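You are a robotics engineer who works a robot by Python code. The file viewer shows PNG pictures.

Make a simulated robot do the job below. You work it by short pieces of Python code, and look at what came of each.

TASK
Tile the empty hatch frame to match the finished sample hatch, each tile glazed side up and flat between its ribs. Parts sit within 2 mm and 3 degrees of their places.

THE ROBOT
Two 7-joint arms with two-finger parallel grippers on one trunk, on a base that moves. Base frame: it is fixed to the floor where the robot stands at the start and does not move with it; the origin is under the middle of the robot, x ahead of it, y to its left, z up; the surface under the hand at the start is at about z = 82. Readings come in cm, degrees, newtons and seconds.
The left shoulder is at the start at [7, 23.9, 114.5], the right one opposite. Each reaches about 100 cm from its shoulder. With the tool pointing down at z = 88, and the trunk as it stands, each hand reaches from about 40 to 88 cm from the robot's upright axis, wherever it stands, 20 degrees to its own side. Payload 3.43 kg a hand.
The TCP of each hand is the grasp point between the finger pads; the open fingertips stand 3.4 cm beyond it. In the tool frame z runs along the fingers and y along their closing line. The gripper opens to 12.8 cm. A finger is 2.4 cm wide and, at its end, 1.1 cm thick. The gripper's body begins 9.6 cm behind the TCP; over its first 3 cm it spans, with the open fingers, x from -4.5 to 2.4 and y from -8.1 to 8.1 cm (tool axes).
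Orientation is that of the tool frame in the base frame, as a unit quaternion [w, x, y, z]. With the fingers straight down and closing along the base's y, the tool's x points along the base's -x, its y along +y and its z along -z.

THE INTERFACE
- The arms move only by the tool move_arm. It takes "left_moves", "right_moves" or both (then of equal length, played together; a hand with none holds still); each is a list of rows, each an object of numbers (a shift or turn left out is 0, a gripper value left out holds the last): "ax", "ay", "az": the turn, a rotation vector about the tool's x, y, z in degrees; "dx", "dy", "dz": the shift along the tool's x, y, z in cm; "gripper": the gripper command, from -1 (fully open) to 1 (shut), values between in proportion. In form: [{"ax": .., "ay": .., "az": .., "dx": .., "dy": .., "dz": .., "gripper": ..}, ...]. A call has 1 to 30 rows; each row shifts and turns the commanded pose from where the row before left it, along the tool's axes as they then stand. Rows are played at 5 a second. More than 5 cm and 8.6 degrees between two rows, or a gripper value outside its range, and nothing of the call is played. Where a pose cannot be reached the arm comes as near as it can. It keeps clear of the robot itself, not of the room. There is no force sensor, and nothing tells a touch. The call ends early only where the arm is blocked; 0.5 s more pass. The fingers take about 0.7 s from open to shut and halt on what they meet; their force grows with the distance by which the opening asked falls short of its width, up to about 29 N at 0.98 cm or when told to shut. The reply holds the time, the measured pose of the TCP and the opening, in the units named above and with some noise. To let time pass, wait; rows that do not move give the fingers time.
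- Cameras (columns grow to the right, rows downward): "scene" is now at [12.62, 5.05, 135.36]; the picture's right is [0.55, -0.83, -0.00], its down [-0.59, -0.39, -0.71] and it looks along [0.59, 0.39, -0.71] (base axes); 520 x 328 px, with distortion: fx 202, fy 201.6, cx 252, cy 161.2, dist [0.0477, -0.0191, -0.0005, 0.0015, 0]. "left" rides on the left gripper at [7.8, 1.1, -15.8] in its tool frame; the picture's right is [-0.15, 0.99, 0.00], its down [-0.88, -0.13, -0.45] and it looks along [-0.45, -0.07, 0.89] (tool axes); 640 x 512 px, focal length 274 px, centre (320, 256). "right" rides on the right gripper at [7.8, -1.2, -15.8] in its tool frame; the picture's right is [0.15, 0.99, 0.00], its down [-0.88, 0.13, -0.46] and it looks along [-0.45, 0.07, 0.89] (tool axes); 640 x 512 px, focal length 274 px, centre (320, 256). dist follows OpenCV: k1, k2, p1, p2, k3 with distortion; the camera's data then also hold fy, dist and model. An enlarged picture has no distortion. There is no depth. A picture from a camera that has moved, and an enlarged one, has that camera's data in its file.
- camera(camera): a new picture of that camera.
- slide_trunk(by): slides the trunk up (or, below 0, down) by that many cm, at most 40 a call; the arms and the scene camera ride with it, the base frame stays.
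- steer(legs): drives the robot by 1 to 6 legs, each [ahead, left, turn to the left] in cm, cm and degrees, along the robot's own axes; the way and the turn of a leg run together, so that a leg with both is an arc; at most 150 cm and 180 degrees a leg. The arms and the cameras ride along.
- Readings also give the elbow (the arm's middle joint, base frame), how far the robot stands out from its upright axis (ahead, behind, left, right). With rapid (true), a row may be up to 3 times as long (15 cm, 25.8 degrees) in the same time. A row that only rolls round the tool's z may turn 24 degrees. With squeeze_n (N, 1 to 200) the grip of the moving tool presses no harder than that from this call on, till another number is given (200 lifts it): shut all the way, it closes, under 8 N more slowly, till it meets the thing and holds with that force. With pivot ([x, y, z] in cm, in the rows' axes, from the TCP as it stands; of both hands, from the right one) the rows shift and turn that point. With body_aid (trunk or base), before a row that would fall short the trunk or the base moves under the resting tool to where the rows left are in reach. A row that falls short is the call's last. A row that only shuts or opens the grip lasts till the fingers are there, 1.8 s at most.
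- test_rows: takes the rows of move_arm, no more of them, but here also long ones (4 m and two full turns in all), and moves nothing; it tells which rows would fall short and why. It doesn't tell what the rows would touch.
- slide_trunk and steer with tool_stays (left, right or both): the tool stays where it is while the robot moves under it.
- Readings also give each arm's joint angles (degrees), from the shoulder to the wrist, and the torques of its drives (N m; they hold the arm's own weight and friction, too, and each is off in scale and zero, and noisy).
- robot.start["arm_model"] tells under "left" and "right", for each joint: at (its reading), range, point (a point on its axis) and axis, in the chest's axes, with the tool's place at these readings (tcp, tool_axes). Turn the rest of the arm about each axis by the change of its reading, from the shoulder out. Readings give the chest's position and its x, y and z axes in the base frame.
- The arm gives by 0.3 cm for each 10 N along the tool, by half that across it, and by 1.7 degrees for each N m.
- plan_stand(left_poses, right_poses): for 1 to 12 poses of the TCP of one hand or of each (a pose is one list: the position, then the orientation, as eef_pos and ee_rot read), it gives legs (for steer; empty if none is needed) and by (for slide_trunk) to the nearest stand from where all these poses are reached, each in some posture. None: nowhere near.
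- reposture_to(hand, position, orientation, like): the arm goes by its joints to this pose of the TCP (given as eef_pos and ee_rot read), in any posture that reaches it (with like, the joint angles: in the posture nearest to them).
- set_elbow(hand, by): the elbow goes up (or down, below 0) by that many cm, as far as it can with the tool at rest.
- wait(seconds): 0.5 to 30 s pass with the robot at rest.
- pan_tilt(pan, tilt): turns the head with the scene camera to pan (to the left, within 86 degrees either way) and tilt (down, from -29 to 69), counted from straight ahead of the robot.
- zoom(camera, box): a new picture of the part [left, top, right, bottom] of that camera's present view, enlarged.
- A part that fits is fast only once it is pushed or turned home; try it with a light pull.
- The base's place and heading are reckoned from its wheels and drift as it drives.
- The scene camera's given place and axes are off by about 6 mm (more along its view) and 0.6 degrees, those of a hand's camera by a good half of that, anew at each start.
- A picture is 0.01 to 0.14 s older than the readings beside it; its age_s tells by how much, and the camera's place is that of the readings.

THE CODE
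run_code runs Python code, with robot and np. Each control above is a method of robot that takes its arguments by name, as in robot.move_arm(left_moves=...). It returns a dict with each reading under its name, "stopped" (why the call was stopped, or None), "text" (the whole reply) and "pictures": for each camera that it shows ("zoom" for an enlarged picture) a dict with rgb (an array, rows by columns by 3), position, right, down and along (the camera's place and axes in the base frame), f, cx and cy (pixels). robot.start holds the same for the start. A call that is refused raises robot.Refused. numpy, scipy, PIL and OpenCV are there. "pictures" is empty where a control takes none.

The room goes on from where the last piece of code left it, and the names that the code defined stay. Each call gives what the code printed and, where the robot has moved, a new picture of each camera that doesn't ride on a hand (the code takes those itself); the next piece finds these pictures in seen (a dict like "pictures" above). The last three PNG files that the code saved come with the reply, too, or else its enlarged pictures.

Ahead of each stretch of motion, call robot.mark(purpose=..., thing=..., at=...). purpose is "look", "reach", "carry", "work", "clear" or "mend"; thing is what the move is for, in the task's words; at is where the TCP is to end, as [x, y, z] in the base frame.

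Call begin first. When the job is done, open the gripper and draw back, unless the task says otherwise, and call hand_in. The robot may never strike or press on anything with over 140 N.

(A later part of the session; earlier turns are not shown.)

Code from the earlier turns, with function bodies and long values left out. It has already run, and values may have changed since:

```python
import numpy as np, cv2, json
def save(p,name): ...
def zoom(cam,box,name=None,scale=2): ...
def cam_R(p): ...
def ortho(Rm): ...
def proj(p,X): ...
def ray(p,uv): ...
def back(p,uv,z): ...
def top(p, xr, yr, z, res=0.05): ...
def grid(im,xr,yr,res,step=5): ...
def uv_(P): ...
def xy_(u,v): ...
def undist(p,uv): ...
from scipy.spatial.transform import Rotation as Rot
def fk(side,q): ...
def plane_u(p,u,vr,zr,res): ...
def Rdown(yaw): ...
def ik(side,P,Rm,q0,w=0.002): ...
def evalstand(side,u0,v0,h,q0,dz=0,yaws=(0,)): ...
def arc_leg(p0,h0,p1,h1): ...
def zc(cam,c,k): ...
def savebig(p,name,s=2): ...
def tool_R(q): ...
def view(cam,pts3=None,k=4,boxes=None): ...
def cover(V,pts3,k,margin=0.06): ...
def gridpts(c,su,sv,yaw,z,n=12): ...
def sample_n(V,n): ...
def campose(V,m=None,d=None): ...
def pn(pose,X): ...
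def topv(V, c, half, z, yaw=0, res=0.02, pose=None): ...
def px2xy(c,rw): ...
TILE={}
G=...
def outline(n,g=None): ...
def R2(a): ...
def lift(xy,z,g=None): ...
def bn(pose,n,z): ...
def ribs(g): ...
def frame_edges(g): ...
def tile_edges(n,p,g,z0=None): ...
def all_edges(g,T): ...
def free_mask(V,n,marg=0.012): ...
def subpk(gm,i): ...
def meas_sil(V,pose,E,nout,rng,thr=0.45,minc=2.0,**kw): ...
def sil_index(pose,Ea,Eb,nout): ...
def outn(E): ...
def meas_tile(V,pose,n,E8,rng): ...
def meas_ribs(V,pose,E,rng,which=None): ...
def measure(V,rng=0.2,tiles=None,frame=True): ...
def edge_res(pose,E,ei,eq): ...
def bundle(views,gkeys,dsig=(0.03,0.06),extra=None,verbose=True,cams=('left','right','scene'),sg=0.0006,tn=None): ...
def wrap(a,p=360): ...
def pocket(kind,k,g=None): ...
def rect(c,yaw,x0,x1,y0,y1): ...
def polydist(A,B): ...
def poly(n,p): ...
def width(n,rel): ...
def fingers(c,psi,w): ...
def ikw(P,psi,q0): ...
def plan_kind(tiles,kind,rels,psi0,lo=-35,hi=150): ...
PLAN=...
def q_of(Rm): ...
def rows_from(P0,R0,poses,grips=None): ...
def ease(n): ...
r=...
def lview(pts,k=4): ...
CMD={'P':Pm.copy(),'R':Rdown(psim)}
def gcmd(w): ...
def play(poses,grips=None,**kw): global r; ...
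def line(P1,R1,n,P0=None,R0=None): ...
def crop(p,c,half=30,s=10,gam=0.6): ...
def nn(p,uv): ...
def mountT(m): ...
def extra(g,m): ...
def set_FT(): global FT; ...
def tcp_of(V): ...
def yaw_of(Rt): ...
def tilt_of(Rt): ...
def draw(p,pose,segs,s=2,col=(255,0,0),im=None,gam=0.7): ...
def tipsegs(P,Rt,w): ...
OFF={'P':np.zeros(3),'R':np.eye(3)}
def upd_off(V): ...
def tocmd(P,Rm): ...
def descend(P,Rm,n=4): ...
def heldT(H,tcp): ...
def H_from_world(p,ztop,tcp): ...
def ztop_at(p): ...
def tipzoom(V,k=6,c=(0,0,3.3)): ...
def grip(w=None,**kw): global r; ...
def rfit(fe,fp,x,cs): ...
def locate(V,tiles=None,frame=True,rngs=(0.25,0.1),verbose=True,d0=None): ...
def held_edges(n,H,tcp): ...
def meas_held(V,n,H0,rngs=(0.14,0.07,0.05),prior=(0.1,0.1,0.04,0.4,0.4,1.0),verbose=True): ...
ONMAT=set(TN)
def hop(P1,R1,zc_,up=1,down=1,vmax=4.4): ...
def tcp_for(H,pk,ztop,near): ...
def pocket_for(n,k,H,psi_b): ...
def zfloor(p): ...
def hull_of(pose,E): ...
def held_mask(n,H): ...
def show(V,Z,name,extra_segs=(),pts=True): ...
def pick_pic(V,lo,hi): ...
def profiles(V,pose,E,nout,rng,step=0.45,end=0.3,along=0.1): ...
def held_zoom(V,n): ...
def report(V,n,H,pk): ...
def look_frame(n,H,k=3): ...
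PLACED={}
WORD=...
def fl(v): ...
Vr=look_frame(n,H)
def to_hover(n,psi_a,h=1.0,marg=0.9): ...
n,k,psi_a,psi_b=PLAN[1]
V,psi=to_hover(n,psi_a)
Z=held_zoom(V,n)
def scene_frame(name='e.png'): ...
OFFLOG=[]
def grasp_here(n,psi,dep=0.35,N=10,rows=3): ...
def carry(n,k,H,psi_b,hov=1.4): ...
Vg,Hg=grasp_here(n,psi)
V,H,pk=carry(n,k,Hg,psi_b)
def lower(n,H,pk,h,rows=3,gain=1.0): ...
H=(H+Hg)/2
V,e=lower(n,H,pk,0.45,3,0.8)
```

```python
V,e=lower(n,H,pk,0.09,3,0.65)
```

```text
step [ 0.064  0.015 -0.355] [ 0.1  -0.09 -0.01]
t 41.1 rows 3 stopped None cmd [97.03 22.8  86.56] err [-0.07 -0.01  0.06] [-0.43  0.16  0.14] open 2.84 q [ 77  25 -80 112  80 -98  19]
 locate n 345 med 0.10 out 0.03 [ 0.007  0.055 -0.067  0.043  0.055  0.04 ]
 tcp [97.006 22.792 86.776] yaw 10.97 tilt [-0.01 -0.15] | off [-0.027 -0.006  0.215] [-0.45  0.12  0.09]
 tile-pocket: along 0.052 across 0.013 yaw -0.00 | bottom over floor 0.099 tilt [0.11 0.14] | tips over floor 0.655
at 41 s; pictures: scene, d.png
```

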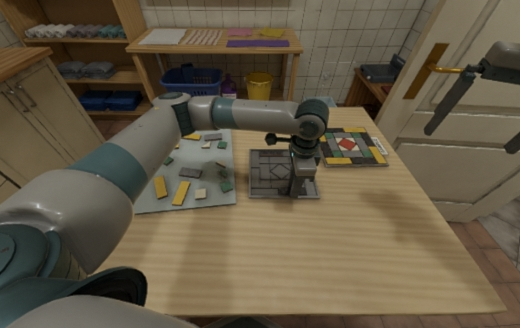

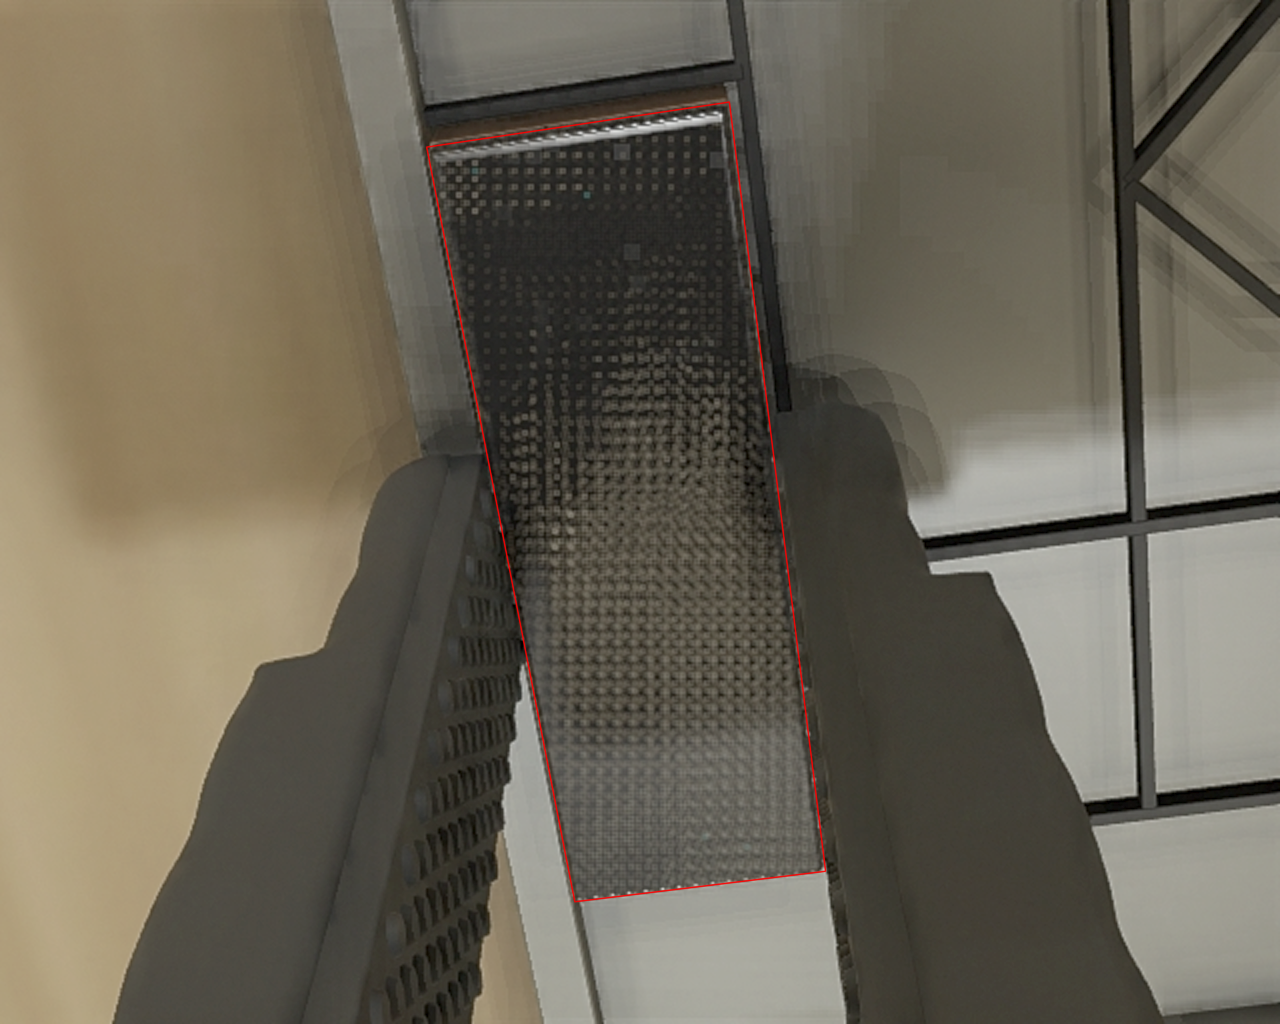

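```python
OFFM={'mat':(np.array([0.03,0.0,0.16]),np.array([-0.22,-0.08,0.05])),'frame':(np.array([-0.015,-0.015,0.19]),np.array([-0.25,0.0,0.05]))}
def set_off(where,w=0.0):
    P,rv=OFFM[where]
    OFF['P']=P+w*(OFF['P']-P);OFF['R']=Rot.from_rotvec(np.radians(rv+w*(np.degrees(Rot.from_matrix(OFF['R']).as_rotvec())-rv))).as_matrix()
def release(n,H,pk,w):
    robot.mark(purpose='clear',thing=WORD[n[0]],at=fl(CMD['P']))
    grip(w)
    Vr=look_frame(n,H);Vr['hE']=tile_edges(n,pk,G,G['fz']);show(Vr,Vr['Z'],'b.png',[],False)
    PLACED[n]=pk.copy();RELV[n]=Vr
RELV={}
def hop_in(Pc,Rc,top,tail):
    """hop that ends with a straight, slowing way down; tail: heights over the end"""
    ps=hop(Pc+[0,0,tail[0]],Rc,top,up=1,down=0)
    return ps+[(Pc+[0,0,h],Rc) for h in tail[1:]]
def fetch(n,psi_a,dep=0.35,marg=0.9,N=10):
    p=TILE[n];rel=round((psi_a-p[2])/90)*90;psi=p[2]+rel;w=width(n,rel)+marg
    tgt=np.r_[p[:2],ztop_at(p)+3.4-dep]
    robot.mark(purpose='reach',thing=WORD[n[0]],at=fl(tgt));set_off('mat')
    ps=hop_in(*tocmd(tgt,Rdown(psi)),91.0,(2.2,1.3,0.5,0.1,0))
    play(ps,[None]+[gcmd(w)]*(len(ps)-1) if abs(w-r['left_opening'])>0.3 else None)
    V=lview(gridpts(p,8,10,psi,84),3);locate(V,ONMAT,frame=False);upd_off(V)
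    H0=H_from_world(p,ztop_at(p),V['tcp']);print(' open fingers',H0.round(3))
    if abs(H0[1])>0.25 or abs(3.4-H0[2]-dep)>0.09: raise RuntimeError('check grasp')
    return grasp_here(n,psi,dep,N,rows=0)
def carry(n,k,H,psi_b,hov=0.72):
    pk=pocket_for(n,k,H,psi_b)
    Pt,Rt=tcp_for(H,pk,zfloor(pk)+G['th']+hov,psi_b)
    robot.mark(purpose='carry',thing=WORD[n[0]],at=fl(Pt-[0,0,hov-0.1]));set_off('frame')
    play(hop_in(*tocmd(Pt,Rt),90.8,(2.0,1.2,0.5,0.1,0)))
    V=look_frame(n,H);e=report(V,n,H,pk);V['hE']=held_edges(n,H,V['tcp']);show(V,V['Z'],'d.png',[],False)
    return V,e,pk
release(n,H,pk,3.75)
n,k,psi_a,psi_b=PLAN[2]
Vg,H=fetch(n,psi_a)
V,e,pk=carry(n,k,H,psi_b)
```

```text
t 41.6 grip open 3.71 stopped None
 locate n 338 med 0.09 out 0.03 [ 0.024  0.026 -0.068  0.009  0.02   0.078]
 tcp [97.085 22.855 86.776] yaw 10.98 tilt [0.45 0.  ] | off [0.052 0.058 0.215] [0.01 0.28 0.1 ]
t 46.1 rows 18 stopped None cmd [62.52 52.63 86.93] err [-0.07  0.1  -0.02] [-0.22 -0.08  0.16] open 3.71 q [ 81  43 -77  57  81 -92  -6]
 locate n 158 med 0.42 out 0.12 [ 0.023 -0.04  -0.081 -0.007  0.012  0.053]
 tcp [62.509 52.619 87.094] yaw 58.16 tilt [-0.06 -0.07] | off [-0.01  -0.009  0.164] [-0.28 -0.15  0.01]
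 open fingers [  -0.029   -0.025    3.054   -0.089   -0.014 -179.96 ]
t 47.4 grip open 2.85 stopped None
 locate n 108 med 0.34 out 0.19 [-0.012  0.036 -0.147  0.024  0.017  0.01 ]
 tcp [62.557 52.563 87.131] yaw 58.18 tilt [ 0.07 -0.07] | off [ 0.038 -0.065  0.2  ] [-0.15 -0.15  0.04]
 before closing [  -0.046    0.042    3.09    -0.022    0.095 -179.986]
 held [  -0.017   -0.       3.109   -0.09    -0.07  -179.897] n [12, 0, 22, 12, 0, 13, 0, 0] med 0.16 out 0.03
t 51.6 rows 16 stopped None cmd [84.29 26.46 87.29] err [ 0.13 -0.07 -0.02] [-0.11  0.03 -0.12] open 2.85 q [ 74  42 -75 117  81 -99  96]
 locate n 257 med 0.18 out 0.00 [ 0.028  0.093 -0.045 -0.018  0.052  0.01 ]
 tcp [84.272 26.462 87.554] yaw 100.87 tilt [ 0.01 -0.13] | off [-0.015  0.001  0.267] [-0.18 -0.03 -0.12]
 tile-pocket: along -0.020 across 0.006 yaw -0.17 | bottom over floor 0.797 tilt [-0.03 -0.07] | tips over floor 1.432
at 52 s; pictures: scene, b.png, c.png, d.png
```

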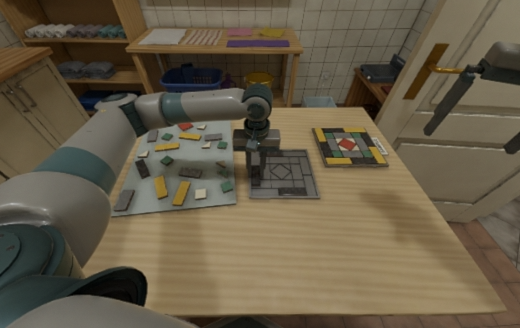

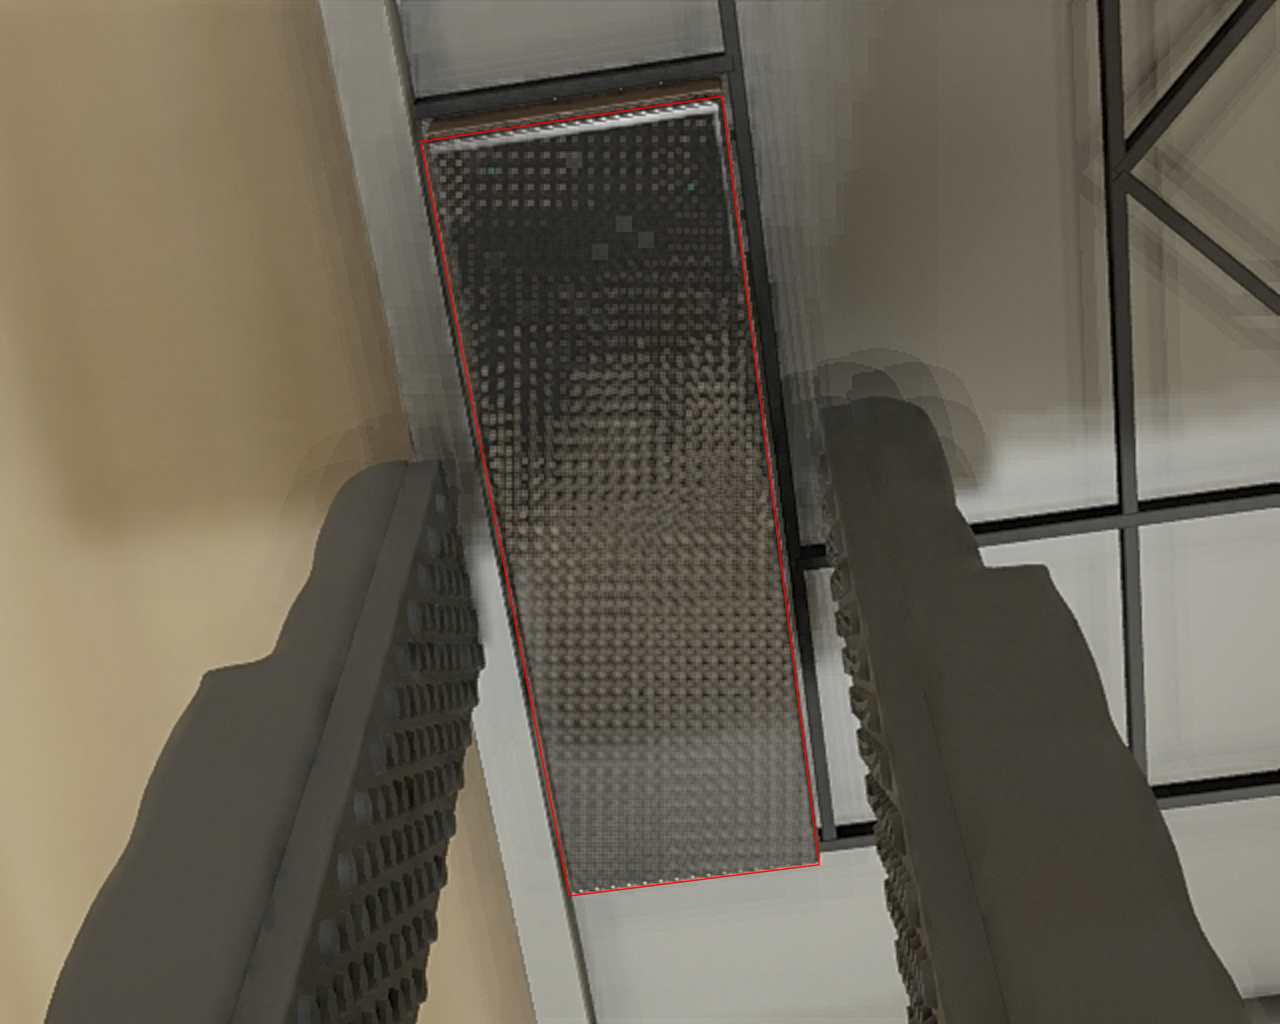

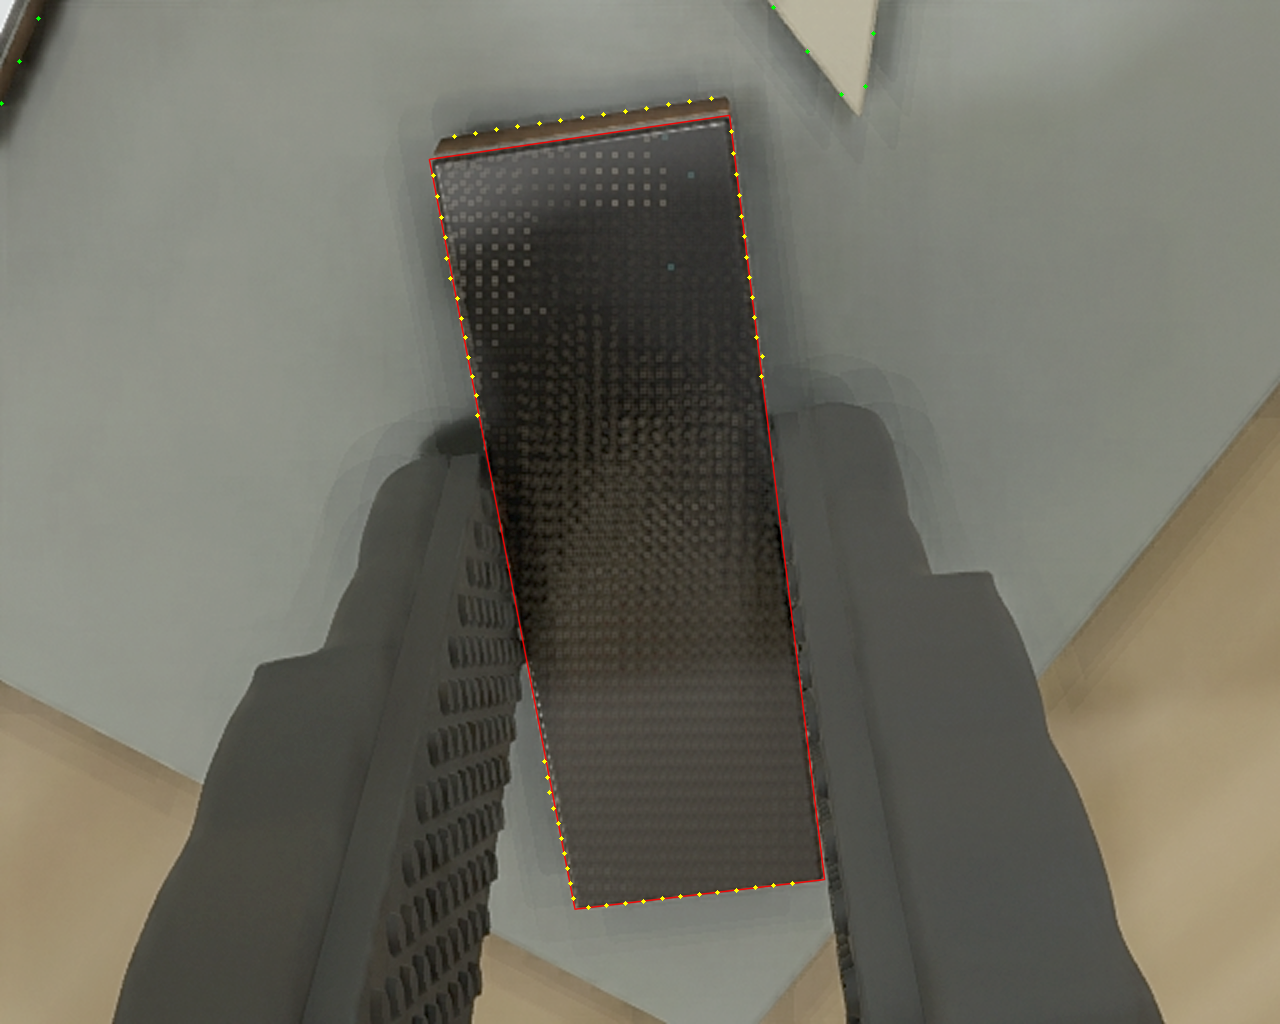

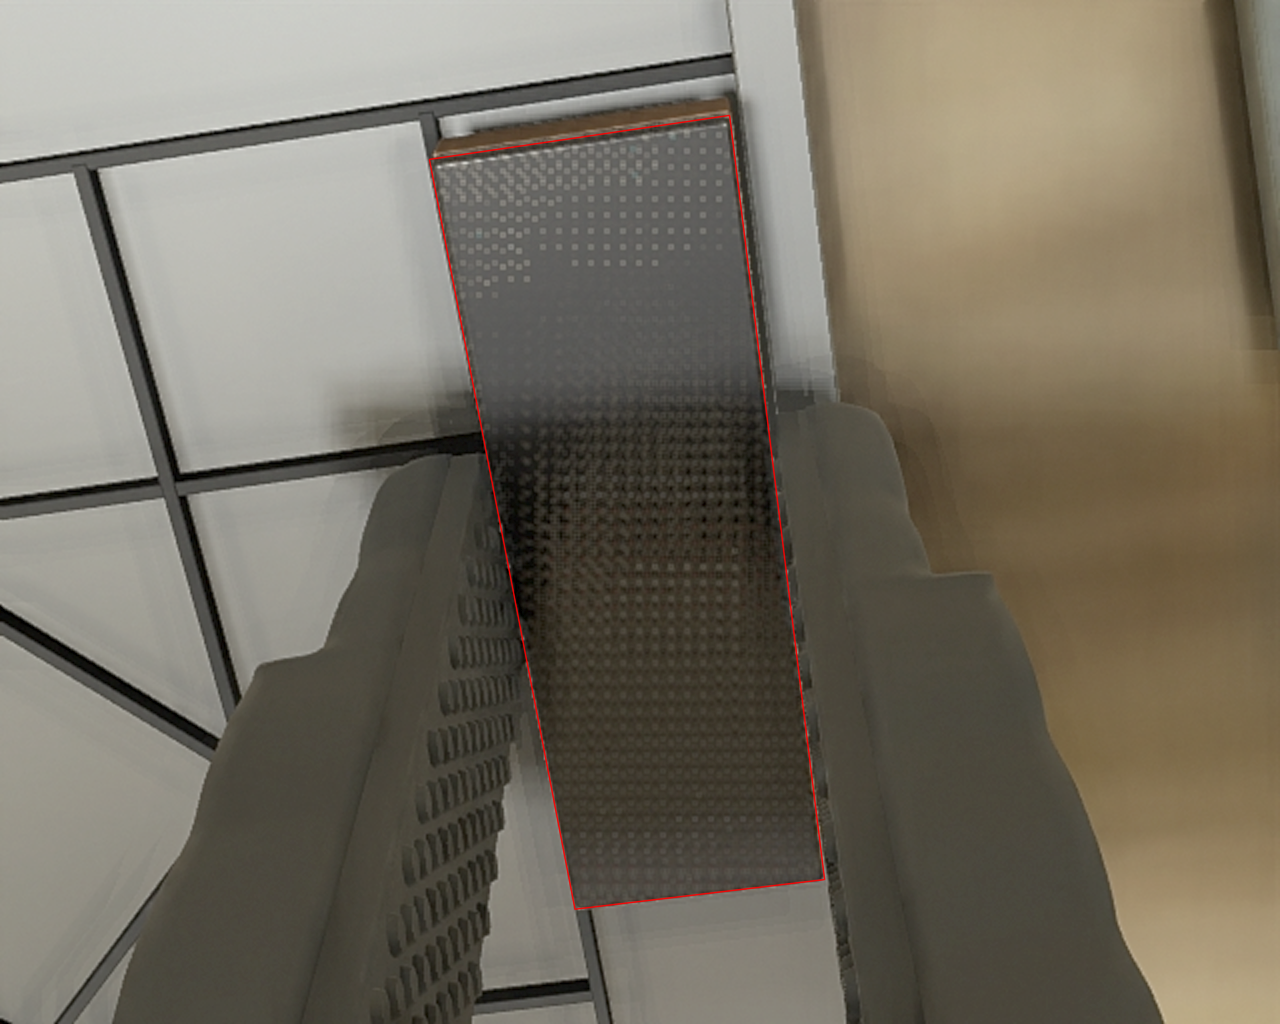

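```python
def seat_h(n,H):
    dep=3.4-H[2]
    return max(0.05,G['rimh']+0.05-(G['th']-dep)) if n[0] in 'DY' else 0.05
def in_grip(V,n,H):
    """does the tile still sit in the grip as measured? far and near top edges against the model"""
    H2=meas_held(V,n,H,rngs=(0.05,),prior=(0.05,0.03,0.04,0.3,0.3,0.4),verbose=False);return H2-H
def seat(n,H,pk,e,h=None):
    h=seat_h(n,H) if h is None else h
    L=outline(n)[:,0].max()
    if abs(e[0])>0.07 or abs(e[1])+abs(np.radians(e[2]))*L>0.08:
        V,e=lower(n,H,pk,0.42,3,0.75)
    V,e=lower(n,H,pk,h,3,0.8)
    if abs(e[3]-h)>0.08 or max(abs(e[:2]))>0.1: raise RuntimeError('check seat')
    return V,e
V,e=seat(n,H,pk,e)
release(n,H,pk,3.75)
n,k,psi_a,psi_b=PLAN[3]
Vg,H=fetch(n,psi_a)
V,e,pk=carry(n,k,H,psi_b)
```

```text
step [ 0.    -0.013 -0.747] [-0.05  0.02  0.14]
t 52.5 rows 3 stopped None cmd [84.29 26.45 86.54] err [ 0.03 -0.08  0.02] [-0.06  0.01 -0.25] open 2.85 q [ 74  42 -75 117  80 -98  96]
 locate n 244 med 0.19 out 0.00 [-0.046  0.083 -0.014  0.019  0.073  0.052]
 tcp [84.251 26.405 86.789] yaw 100.89 tilt [-0.   -0.16] | off [-0.036 -0.043  0.249] [-0.15 -0.08 -0.24]
 tile-pocket: along 0.033 across -0.024 yaw -0.15 | bottom over floor 0.032 tilt [-0.06 -0.05] | tips over floor 0.667
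t 53.1 grip open 3.73 stopped None
 locate n 238 med 0.23 out 0.00 [-0.129  0.211 -0.005  0.017  0.091 -0.019]
 tcp [84.251 26.499 86.757] yaw 101.35 tilt [-0.02 -0.19] | off [-0.036  0.052  0.217] [-0.17 -0.11  0.23]
t 57.6 rows 17 stopped None cmd [45.5  22.16 86.92] err [-0.06 -0.09 -0.07] [-0.18  0.03 -0.15] open 3.73 q [ 65  93 -71 117  88 -83  83]
 locate n 191 med 0.32 out 0.07 [-0.163 -0.044 -0.027 -0.05  -0.002  0.054]
 tcp [45.6   22.128 87.131] yaw 135.58 tilt [0.12 0.04] | off [ 0.105 -0.034  0.21 ] [-0.1  -0.04 -0.16]
 open fingers [  -0.071    0.032    3.1     -0.063    0.114 -179.789]
t 59.0 grip open 2.83 stopped None
 locate n 140 med 0.18 out 0.06 [-0.125 -0.1   -0.042 -0.045 -0.015 -0.01 ]
 tcp [45.581 22.174 87.153] yaw 135.59 tilt [ 0.33 -0.07] | off [0.086 0.012 0.231] [ 0.11 -0.15 -0.16]
 before closing [  -0.022    0.063    3.121   -0.28     0.181 -179.795]
 held [  -0.022    0.006    3.094   -0.13     0.164 -180.097] n [13, 0, 23, 12, 0, 13, 0, 0] med 0.20 out 0.00
t 64.2 rows 21 stopped None cmd [100.61  35.45  87.28] err [ 0.07 -0.    0.12] [ 0.01 -0.27  0.  ] open 2.82 q [ 79  19 -77  85  78 -98  89]
 locate n 291 med 0.16 out 0.00 [ 0.081  0.025 -0.114 -0.017  0.002  0.113]
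 tcp [100.611  35.514  87.488] yaw 101.32 tilt [ 0.57 -0.38] | off [-0.002  0.06   0.213] [ 0.13 -0.29  0.13]
 tile-pocket: along -0.094 across 0.052 yaw 0.09 | bottom over floor 0.744 tilt [-0.29 -0.38] | tips over floor 1.363
at 64 s; pictures: scene, b.png, c.png, d.png
```

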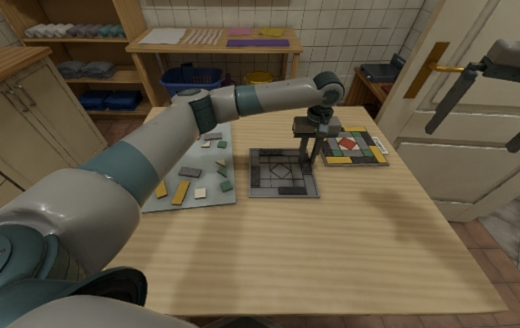

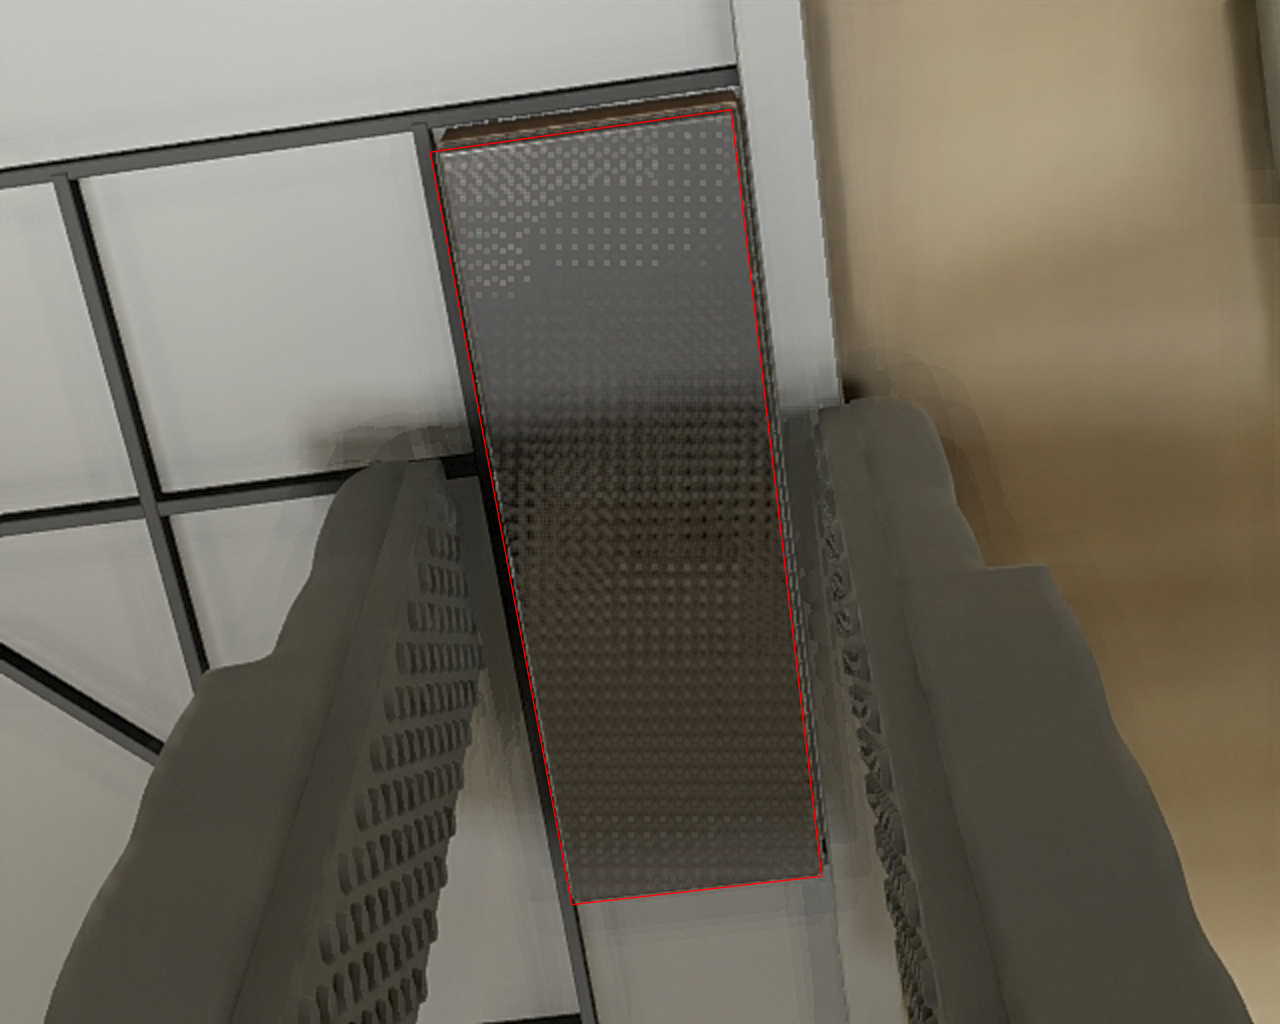

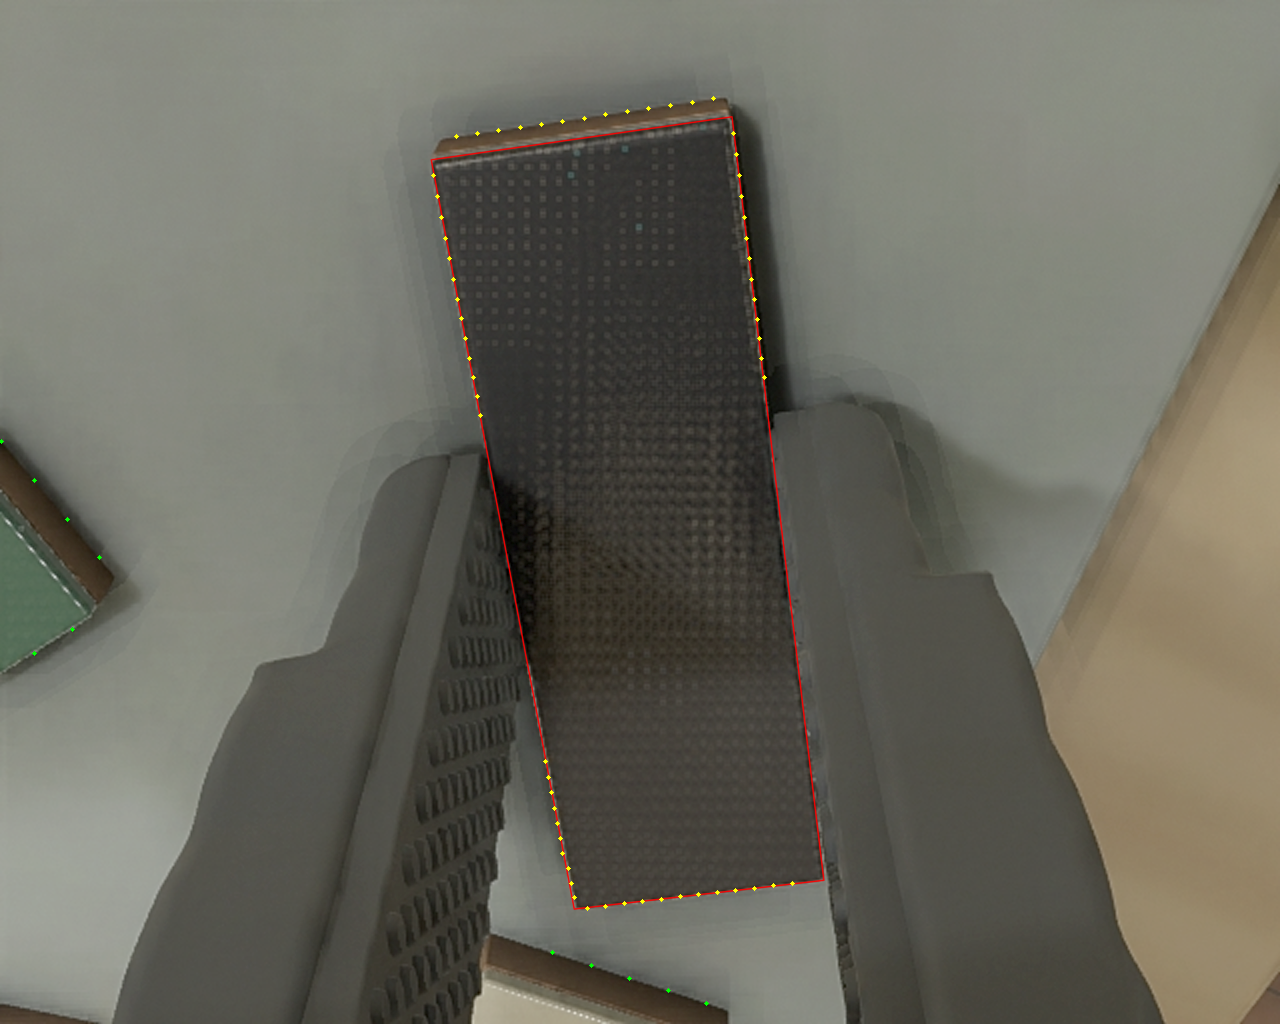

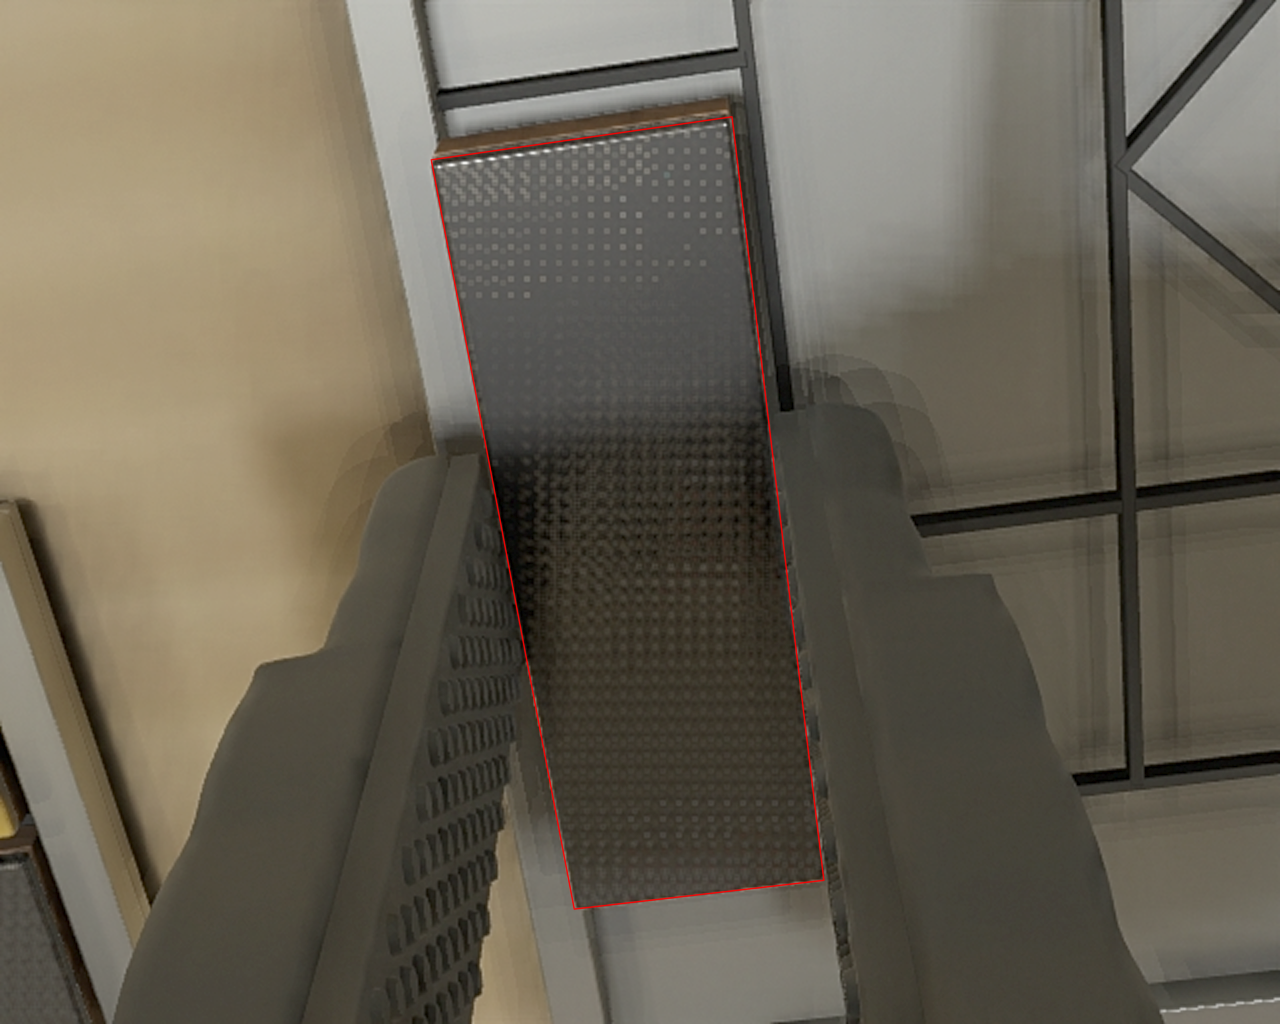

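```python
OFFM['frame']=(np.array([-0.003,0.0,0.21]),np.array([-0.18,-0.01,0.04]))
OFFM['mat']=(np.array([0.04,0.0,0.19]),np.array([-0.18,-0.1,0.02]))
def lower(n,H,pk,h,rows=3,w=0.4):
    Pt,Rt=tcp_for(H,pk,zfloor(pk)+G['th']+h,0)
    z=OFF['P'][2];set_off('frame',w);OFF['P'][2]=0.7*z+0.3*OFFM['frame'][0][2]
    Pc,Rc=tocmd(Pt,Rt)
    print(' step',(Pc-CMD['P']).round(3),np.degrees(Rot.from_matrix(Rc@CMD['R'].T).as_rotvec()).round(2))
    play(descend(Pt,Rt,rows))
    V=look_frame(n,H);e=report(V,n,H,pk);V['hE']=held_edges(n,H,V['tcp']);show(V,V['Z'],'d.png',[],False)
    return V,e
def seat(n,H,pk,e,h=None):
    h=seat_h(n,H) if h is None else h
    L=outline(n)[:,0].max()
    if abs(e[0])>0.08 or abs(e[1])+abs(np.radians(e[2]))*L>0.09:
        V,e=lower(n,H,pk,0.42,3)
    V,e=lower(n,H,pk,h,3)
    dH=in_grip(V,n,H);print(' slip',dH.round(2))
    if abs(e[3]-h)>0.08 or max(abs(e[:2]))>0.105: raise RuntimeError('check seat')
    return V,e
V,e=seat(n,H,pk,e)
release(n,H,pk,3.75)
n,k,psi_a,psi_b=PLAN[4]
Vg,H=fetch(n,psi_a)
V,e,pk=carry(n,k,H,psi_b)
```

```text
step [-0.012 -0.039 -0.322] [-0.19  0.12 -0.03]
t 64.9 rows 3 stopped None cmd [100.6   35.41  86.95] err [0.1  0.05 0.1 ] [0.23 0.18 0.12] open 2.82 q [ 79  18 -77  85  78 -98  89]
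 locate n 285 med 0.13 out 0.01 [ 0.1    0.056  0.009 -0.03   0.061  0.032]
 tcp [100.584  35.454  87.256] yaw 101.30 tilt [0.41 0.15] | off [-0.016  0.039  0.303] [0.16 0.12 0.14]
 tile-pocket: along -0.036 across -0.024 yaw 0.06 | bottom over floor 0.511 tilt [ 0.24 -0.22] | tips over floor 1.130
 step [ 0.006  0.008 -0.433] [-0.01 -0.16 -0.  ]
t 66.0 rows 3 stopped None cmd [100.61  35.42  86.52] err [-0.01  0.07  0.11] [-0.2  -0.18  0.28] open 2.82 q [ 78  18 -77  84  78 -97  88]
 locate n 296 med 0.14 out 0.00 [ 0.115 -0.086  0.086  0.024  0.053 -0.002]
 tcp [100.539  35.48   86.792] yaw 101.28 tilt [-0.  -0.3] | off [-0.067  0.058  0.272] [-0.23 -0.16  0.12]
 tile-pocket: along -0.037 across -0.038 yaw 0.04 | bottom over floor 0.047 tilt [-0.2   0.19] | tips over floor 0.667
 slip [-0.    0.01 -0.01 -0.01  0.11  0.15]
t 66.5 grip open 3.73 stopped None
 locate n 252 med 0.15 out 0.00 [ 0.018  0.081 -0.117  0.    -0.021  0.041]
 tcp [100.572  35.414  86.778] yaw 101.28 tilt [ 0.42 -0.15] | off [-0.034 -0.008  0.258] [ 0.19 -0.01  0.12]
t 71.4 rows 18 stopped None cmd [62.98 15.17 86.89] err [0.1  0.04 0.02] [-0.26 -0.02  0.26] open 3.73 q [ 65  78 -71 140  83 -90  80]
 locate n 152 med 0.29 out 0.05 [ 0.054  0.06  -0.006 -0.041 -0.02   0.117]
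 tcp [62.992 15.282 87.049] yaw 95.97 tilt [-0.04  0.02] | off [0.012 0.109 0.158] [-0.22 -0.08  0.32]
 open fingers [  0.11   -0.018   3.018   0.021  -0.036 179.698]
t 72.8 grip open 2.83 stopped None
 locate n 105 med 0.26 out 0.07 [ 0.112  0.084  0.066  0.001  0.047 -0.076]
 tcp [62.977 15.313 87.053] yaw 95.40 tilt [ 0.02 -0.06] | off [-0.004  0.14   0.162] [-0.16 -0.16 -0.26]
 before closing [   0.145   -0.027    3.022   -0.059    0.016 -179.724]
 held [   0.134    0.003    2.994    0.056    0.341 -179.971] n [13, 0, 22, 12, 0, 13, 0, 0] med 0.19 out 0.00
t 77.4 rows 17 stopped None cmd [102.3   26.88  87.15] err [ 0.1   0.13 -0.  ] [-0.02 -0.08  0.12] open 2.82 q [ 80  18 -81  99  80 -97 104]
 locate n 173 med 0.17 out 0.07 [ 0.097 -0.042 -0.073  0.009  0.06   0.015]
 tcp [102.293  27.001  87.368] yaw 101.28 tilt [0.45 0.12] | off [-0.003  0.126  0.214] [-0.06 -0.01  0.21]
 tile-pocket: along -0.132 across 0.026 yaw 0.17 | bottom over floor 0.724 tilt [ 0.   -0.12] | tips over floor 1.245
at 77 s; pictures: scene, b.png, c.png, d.png
```

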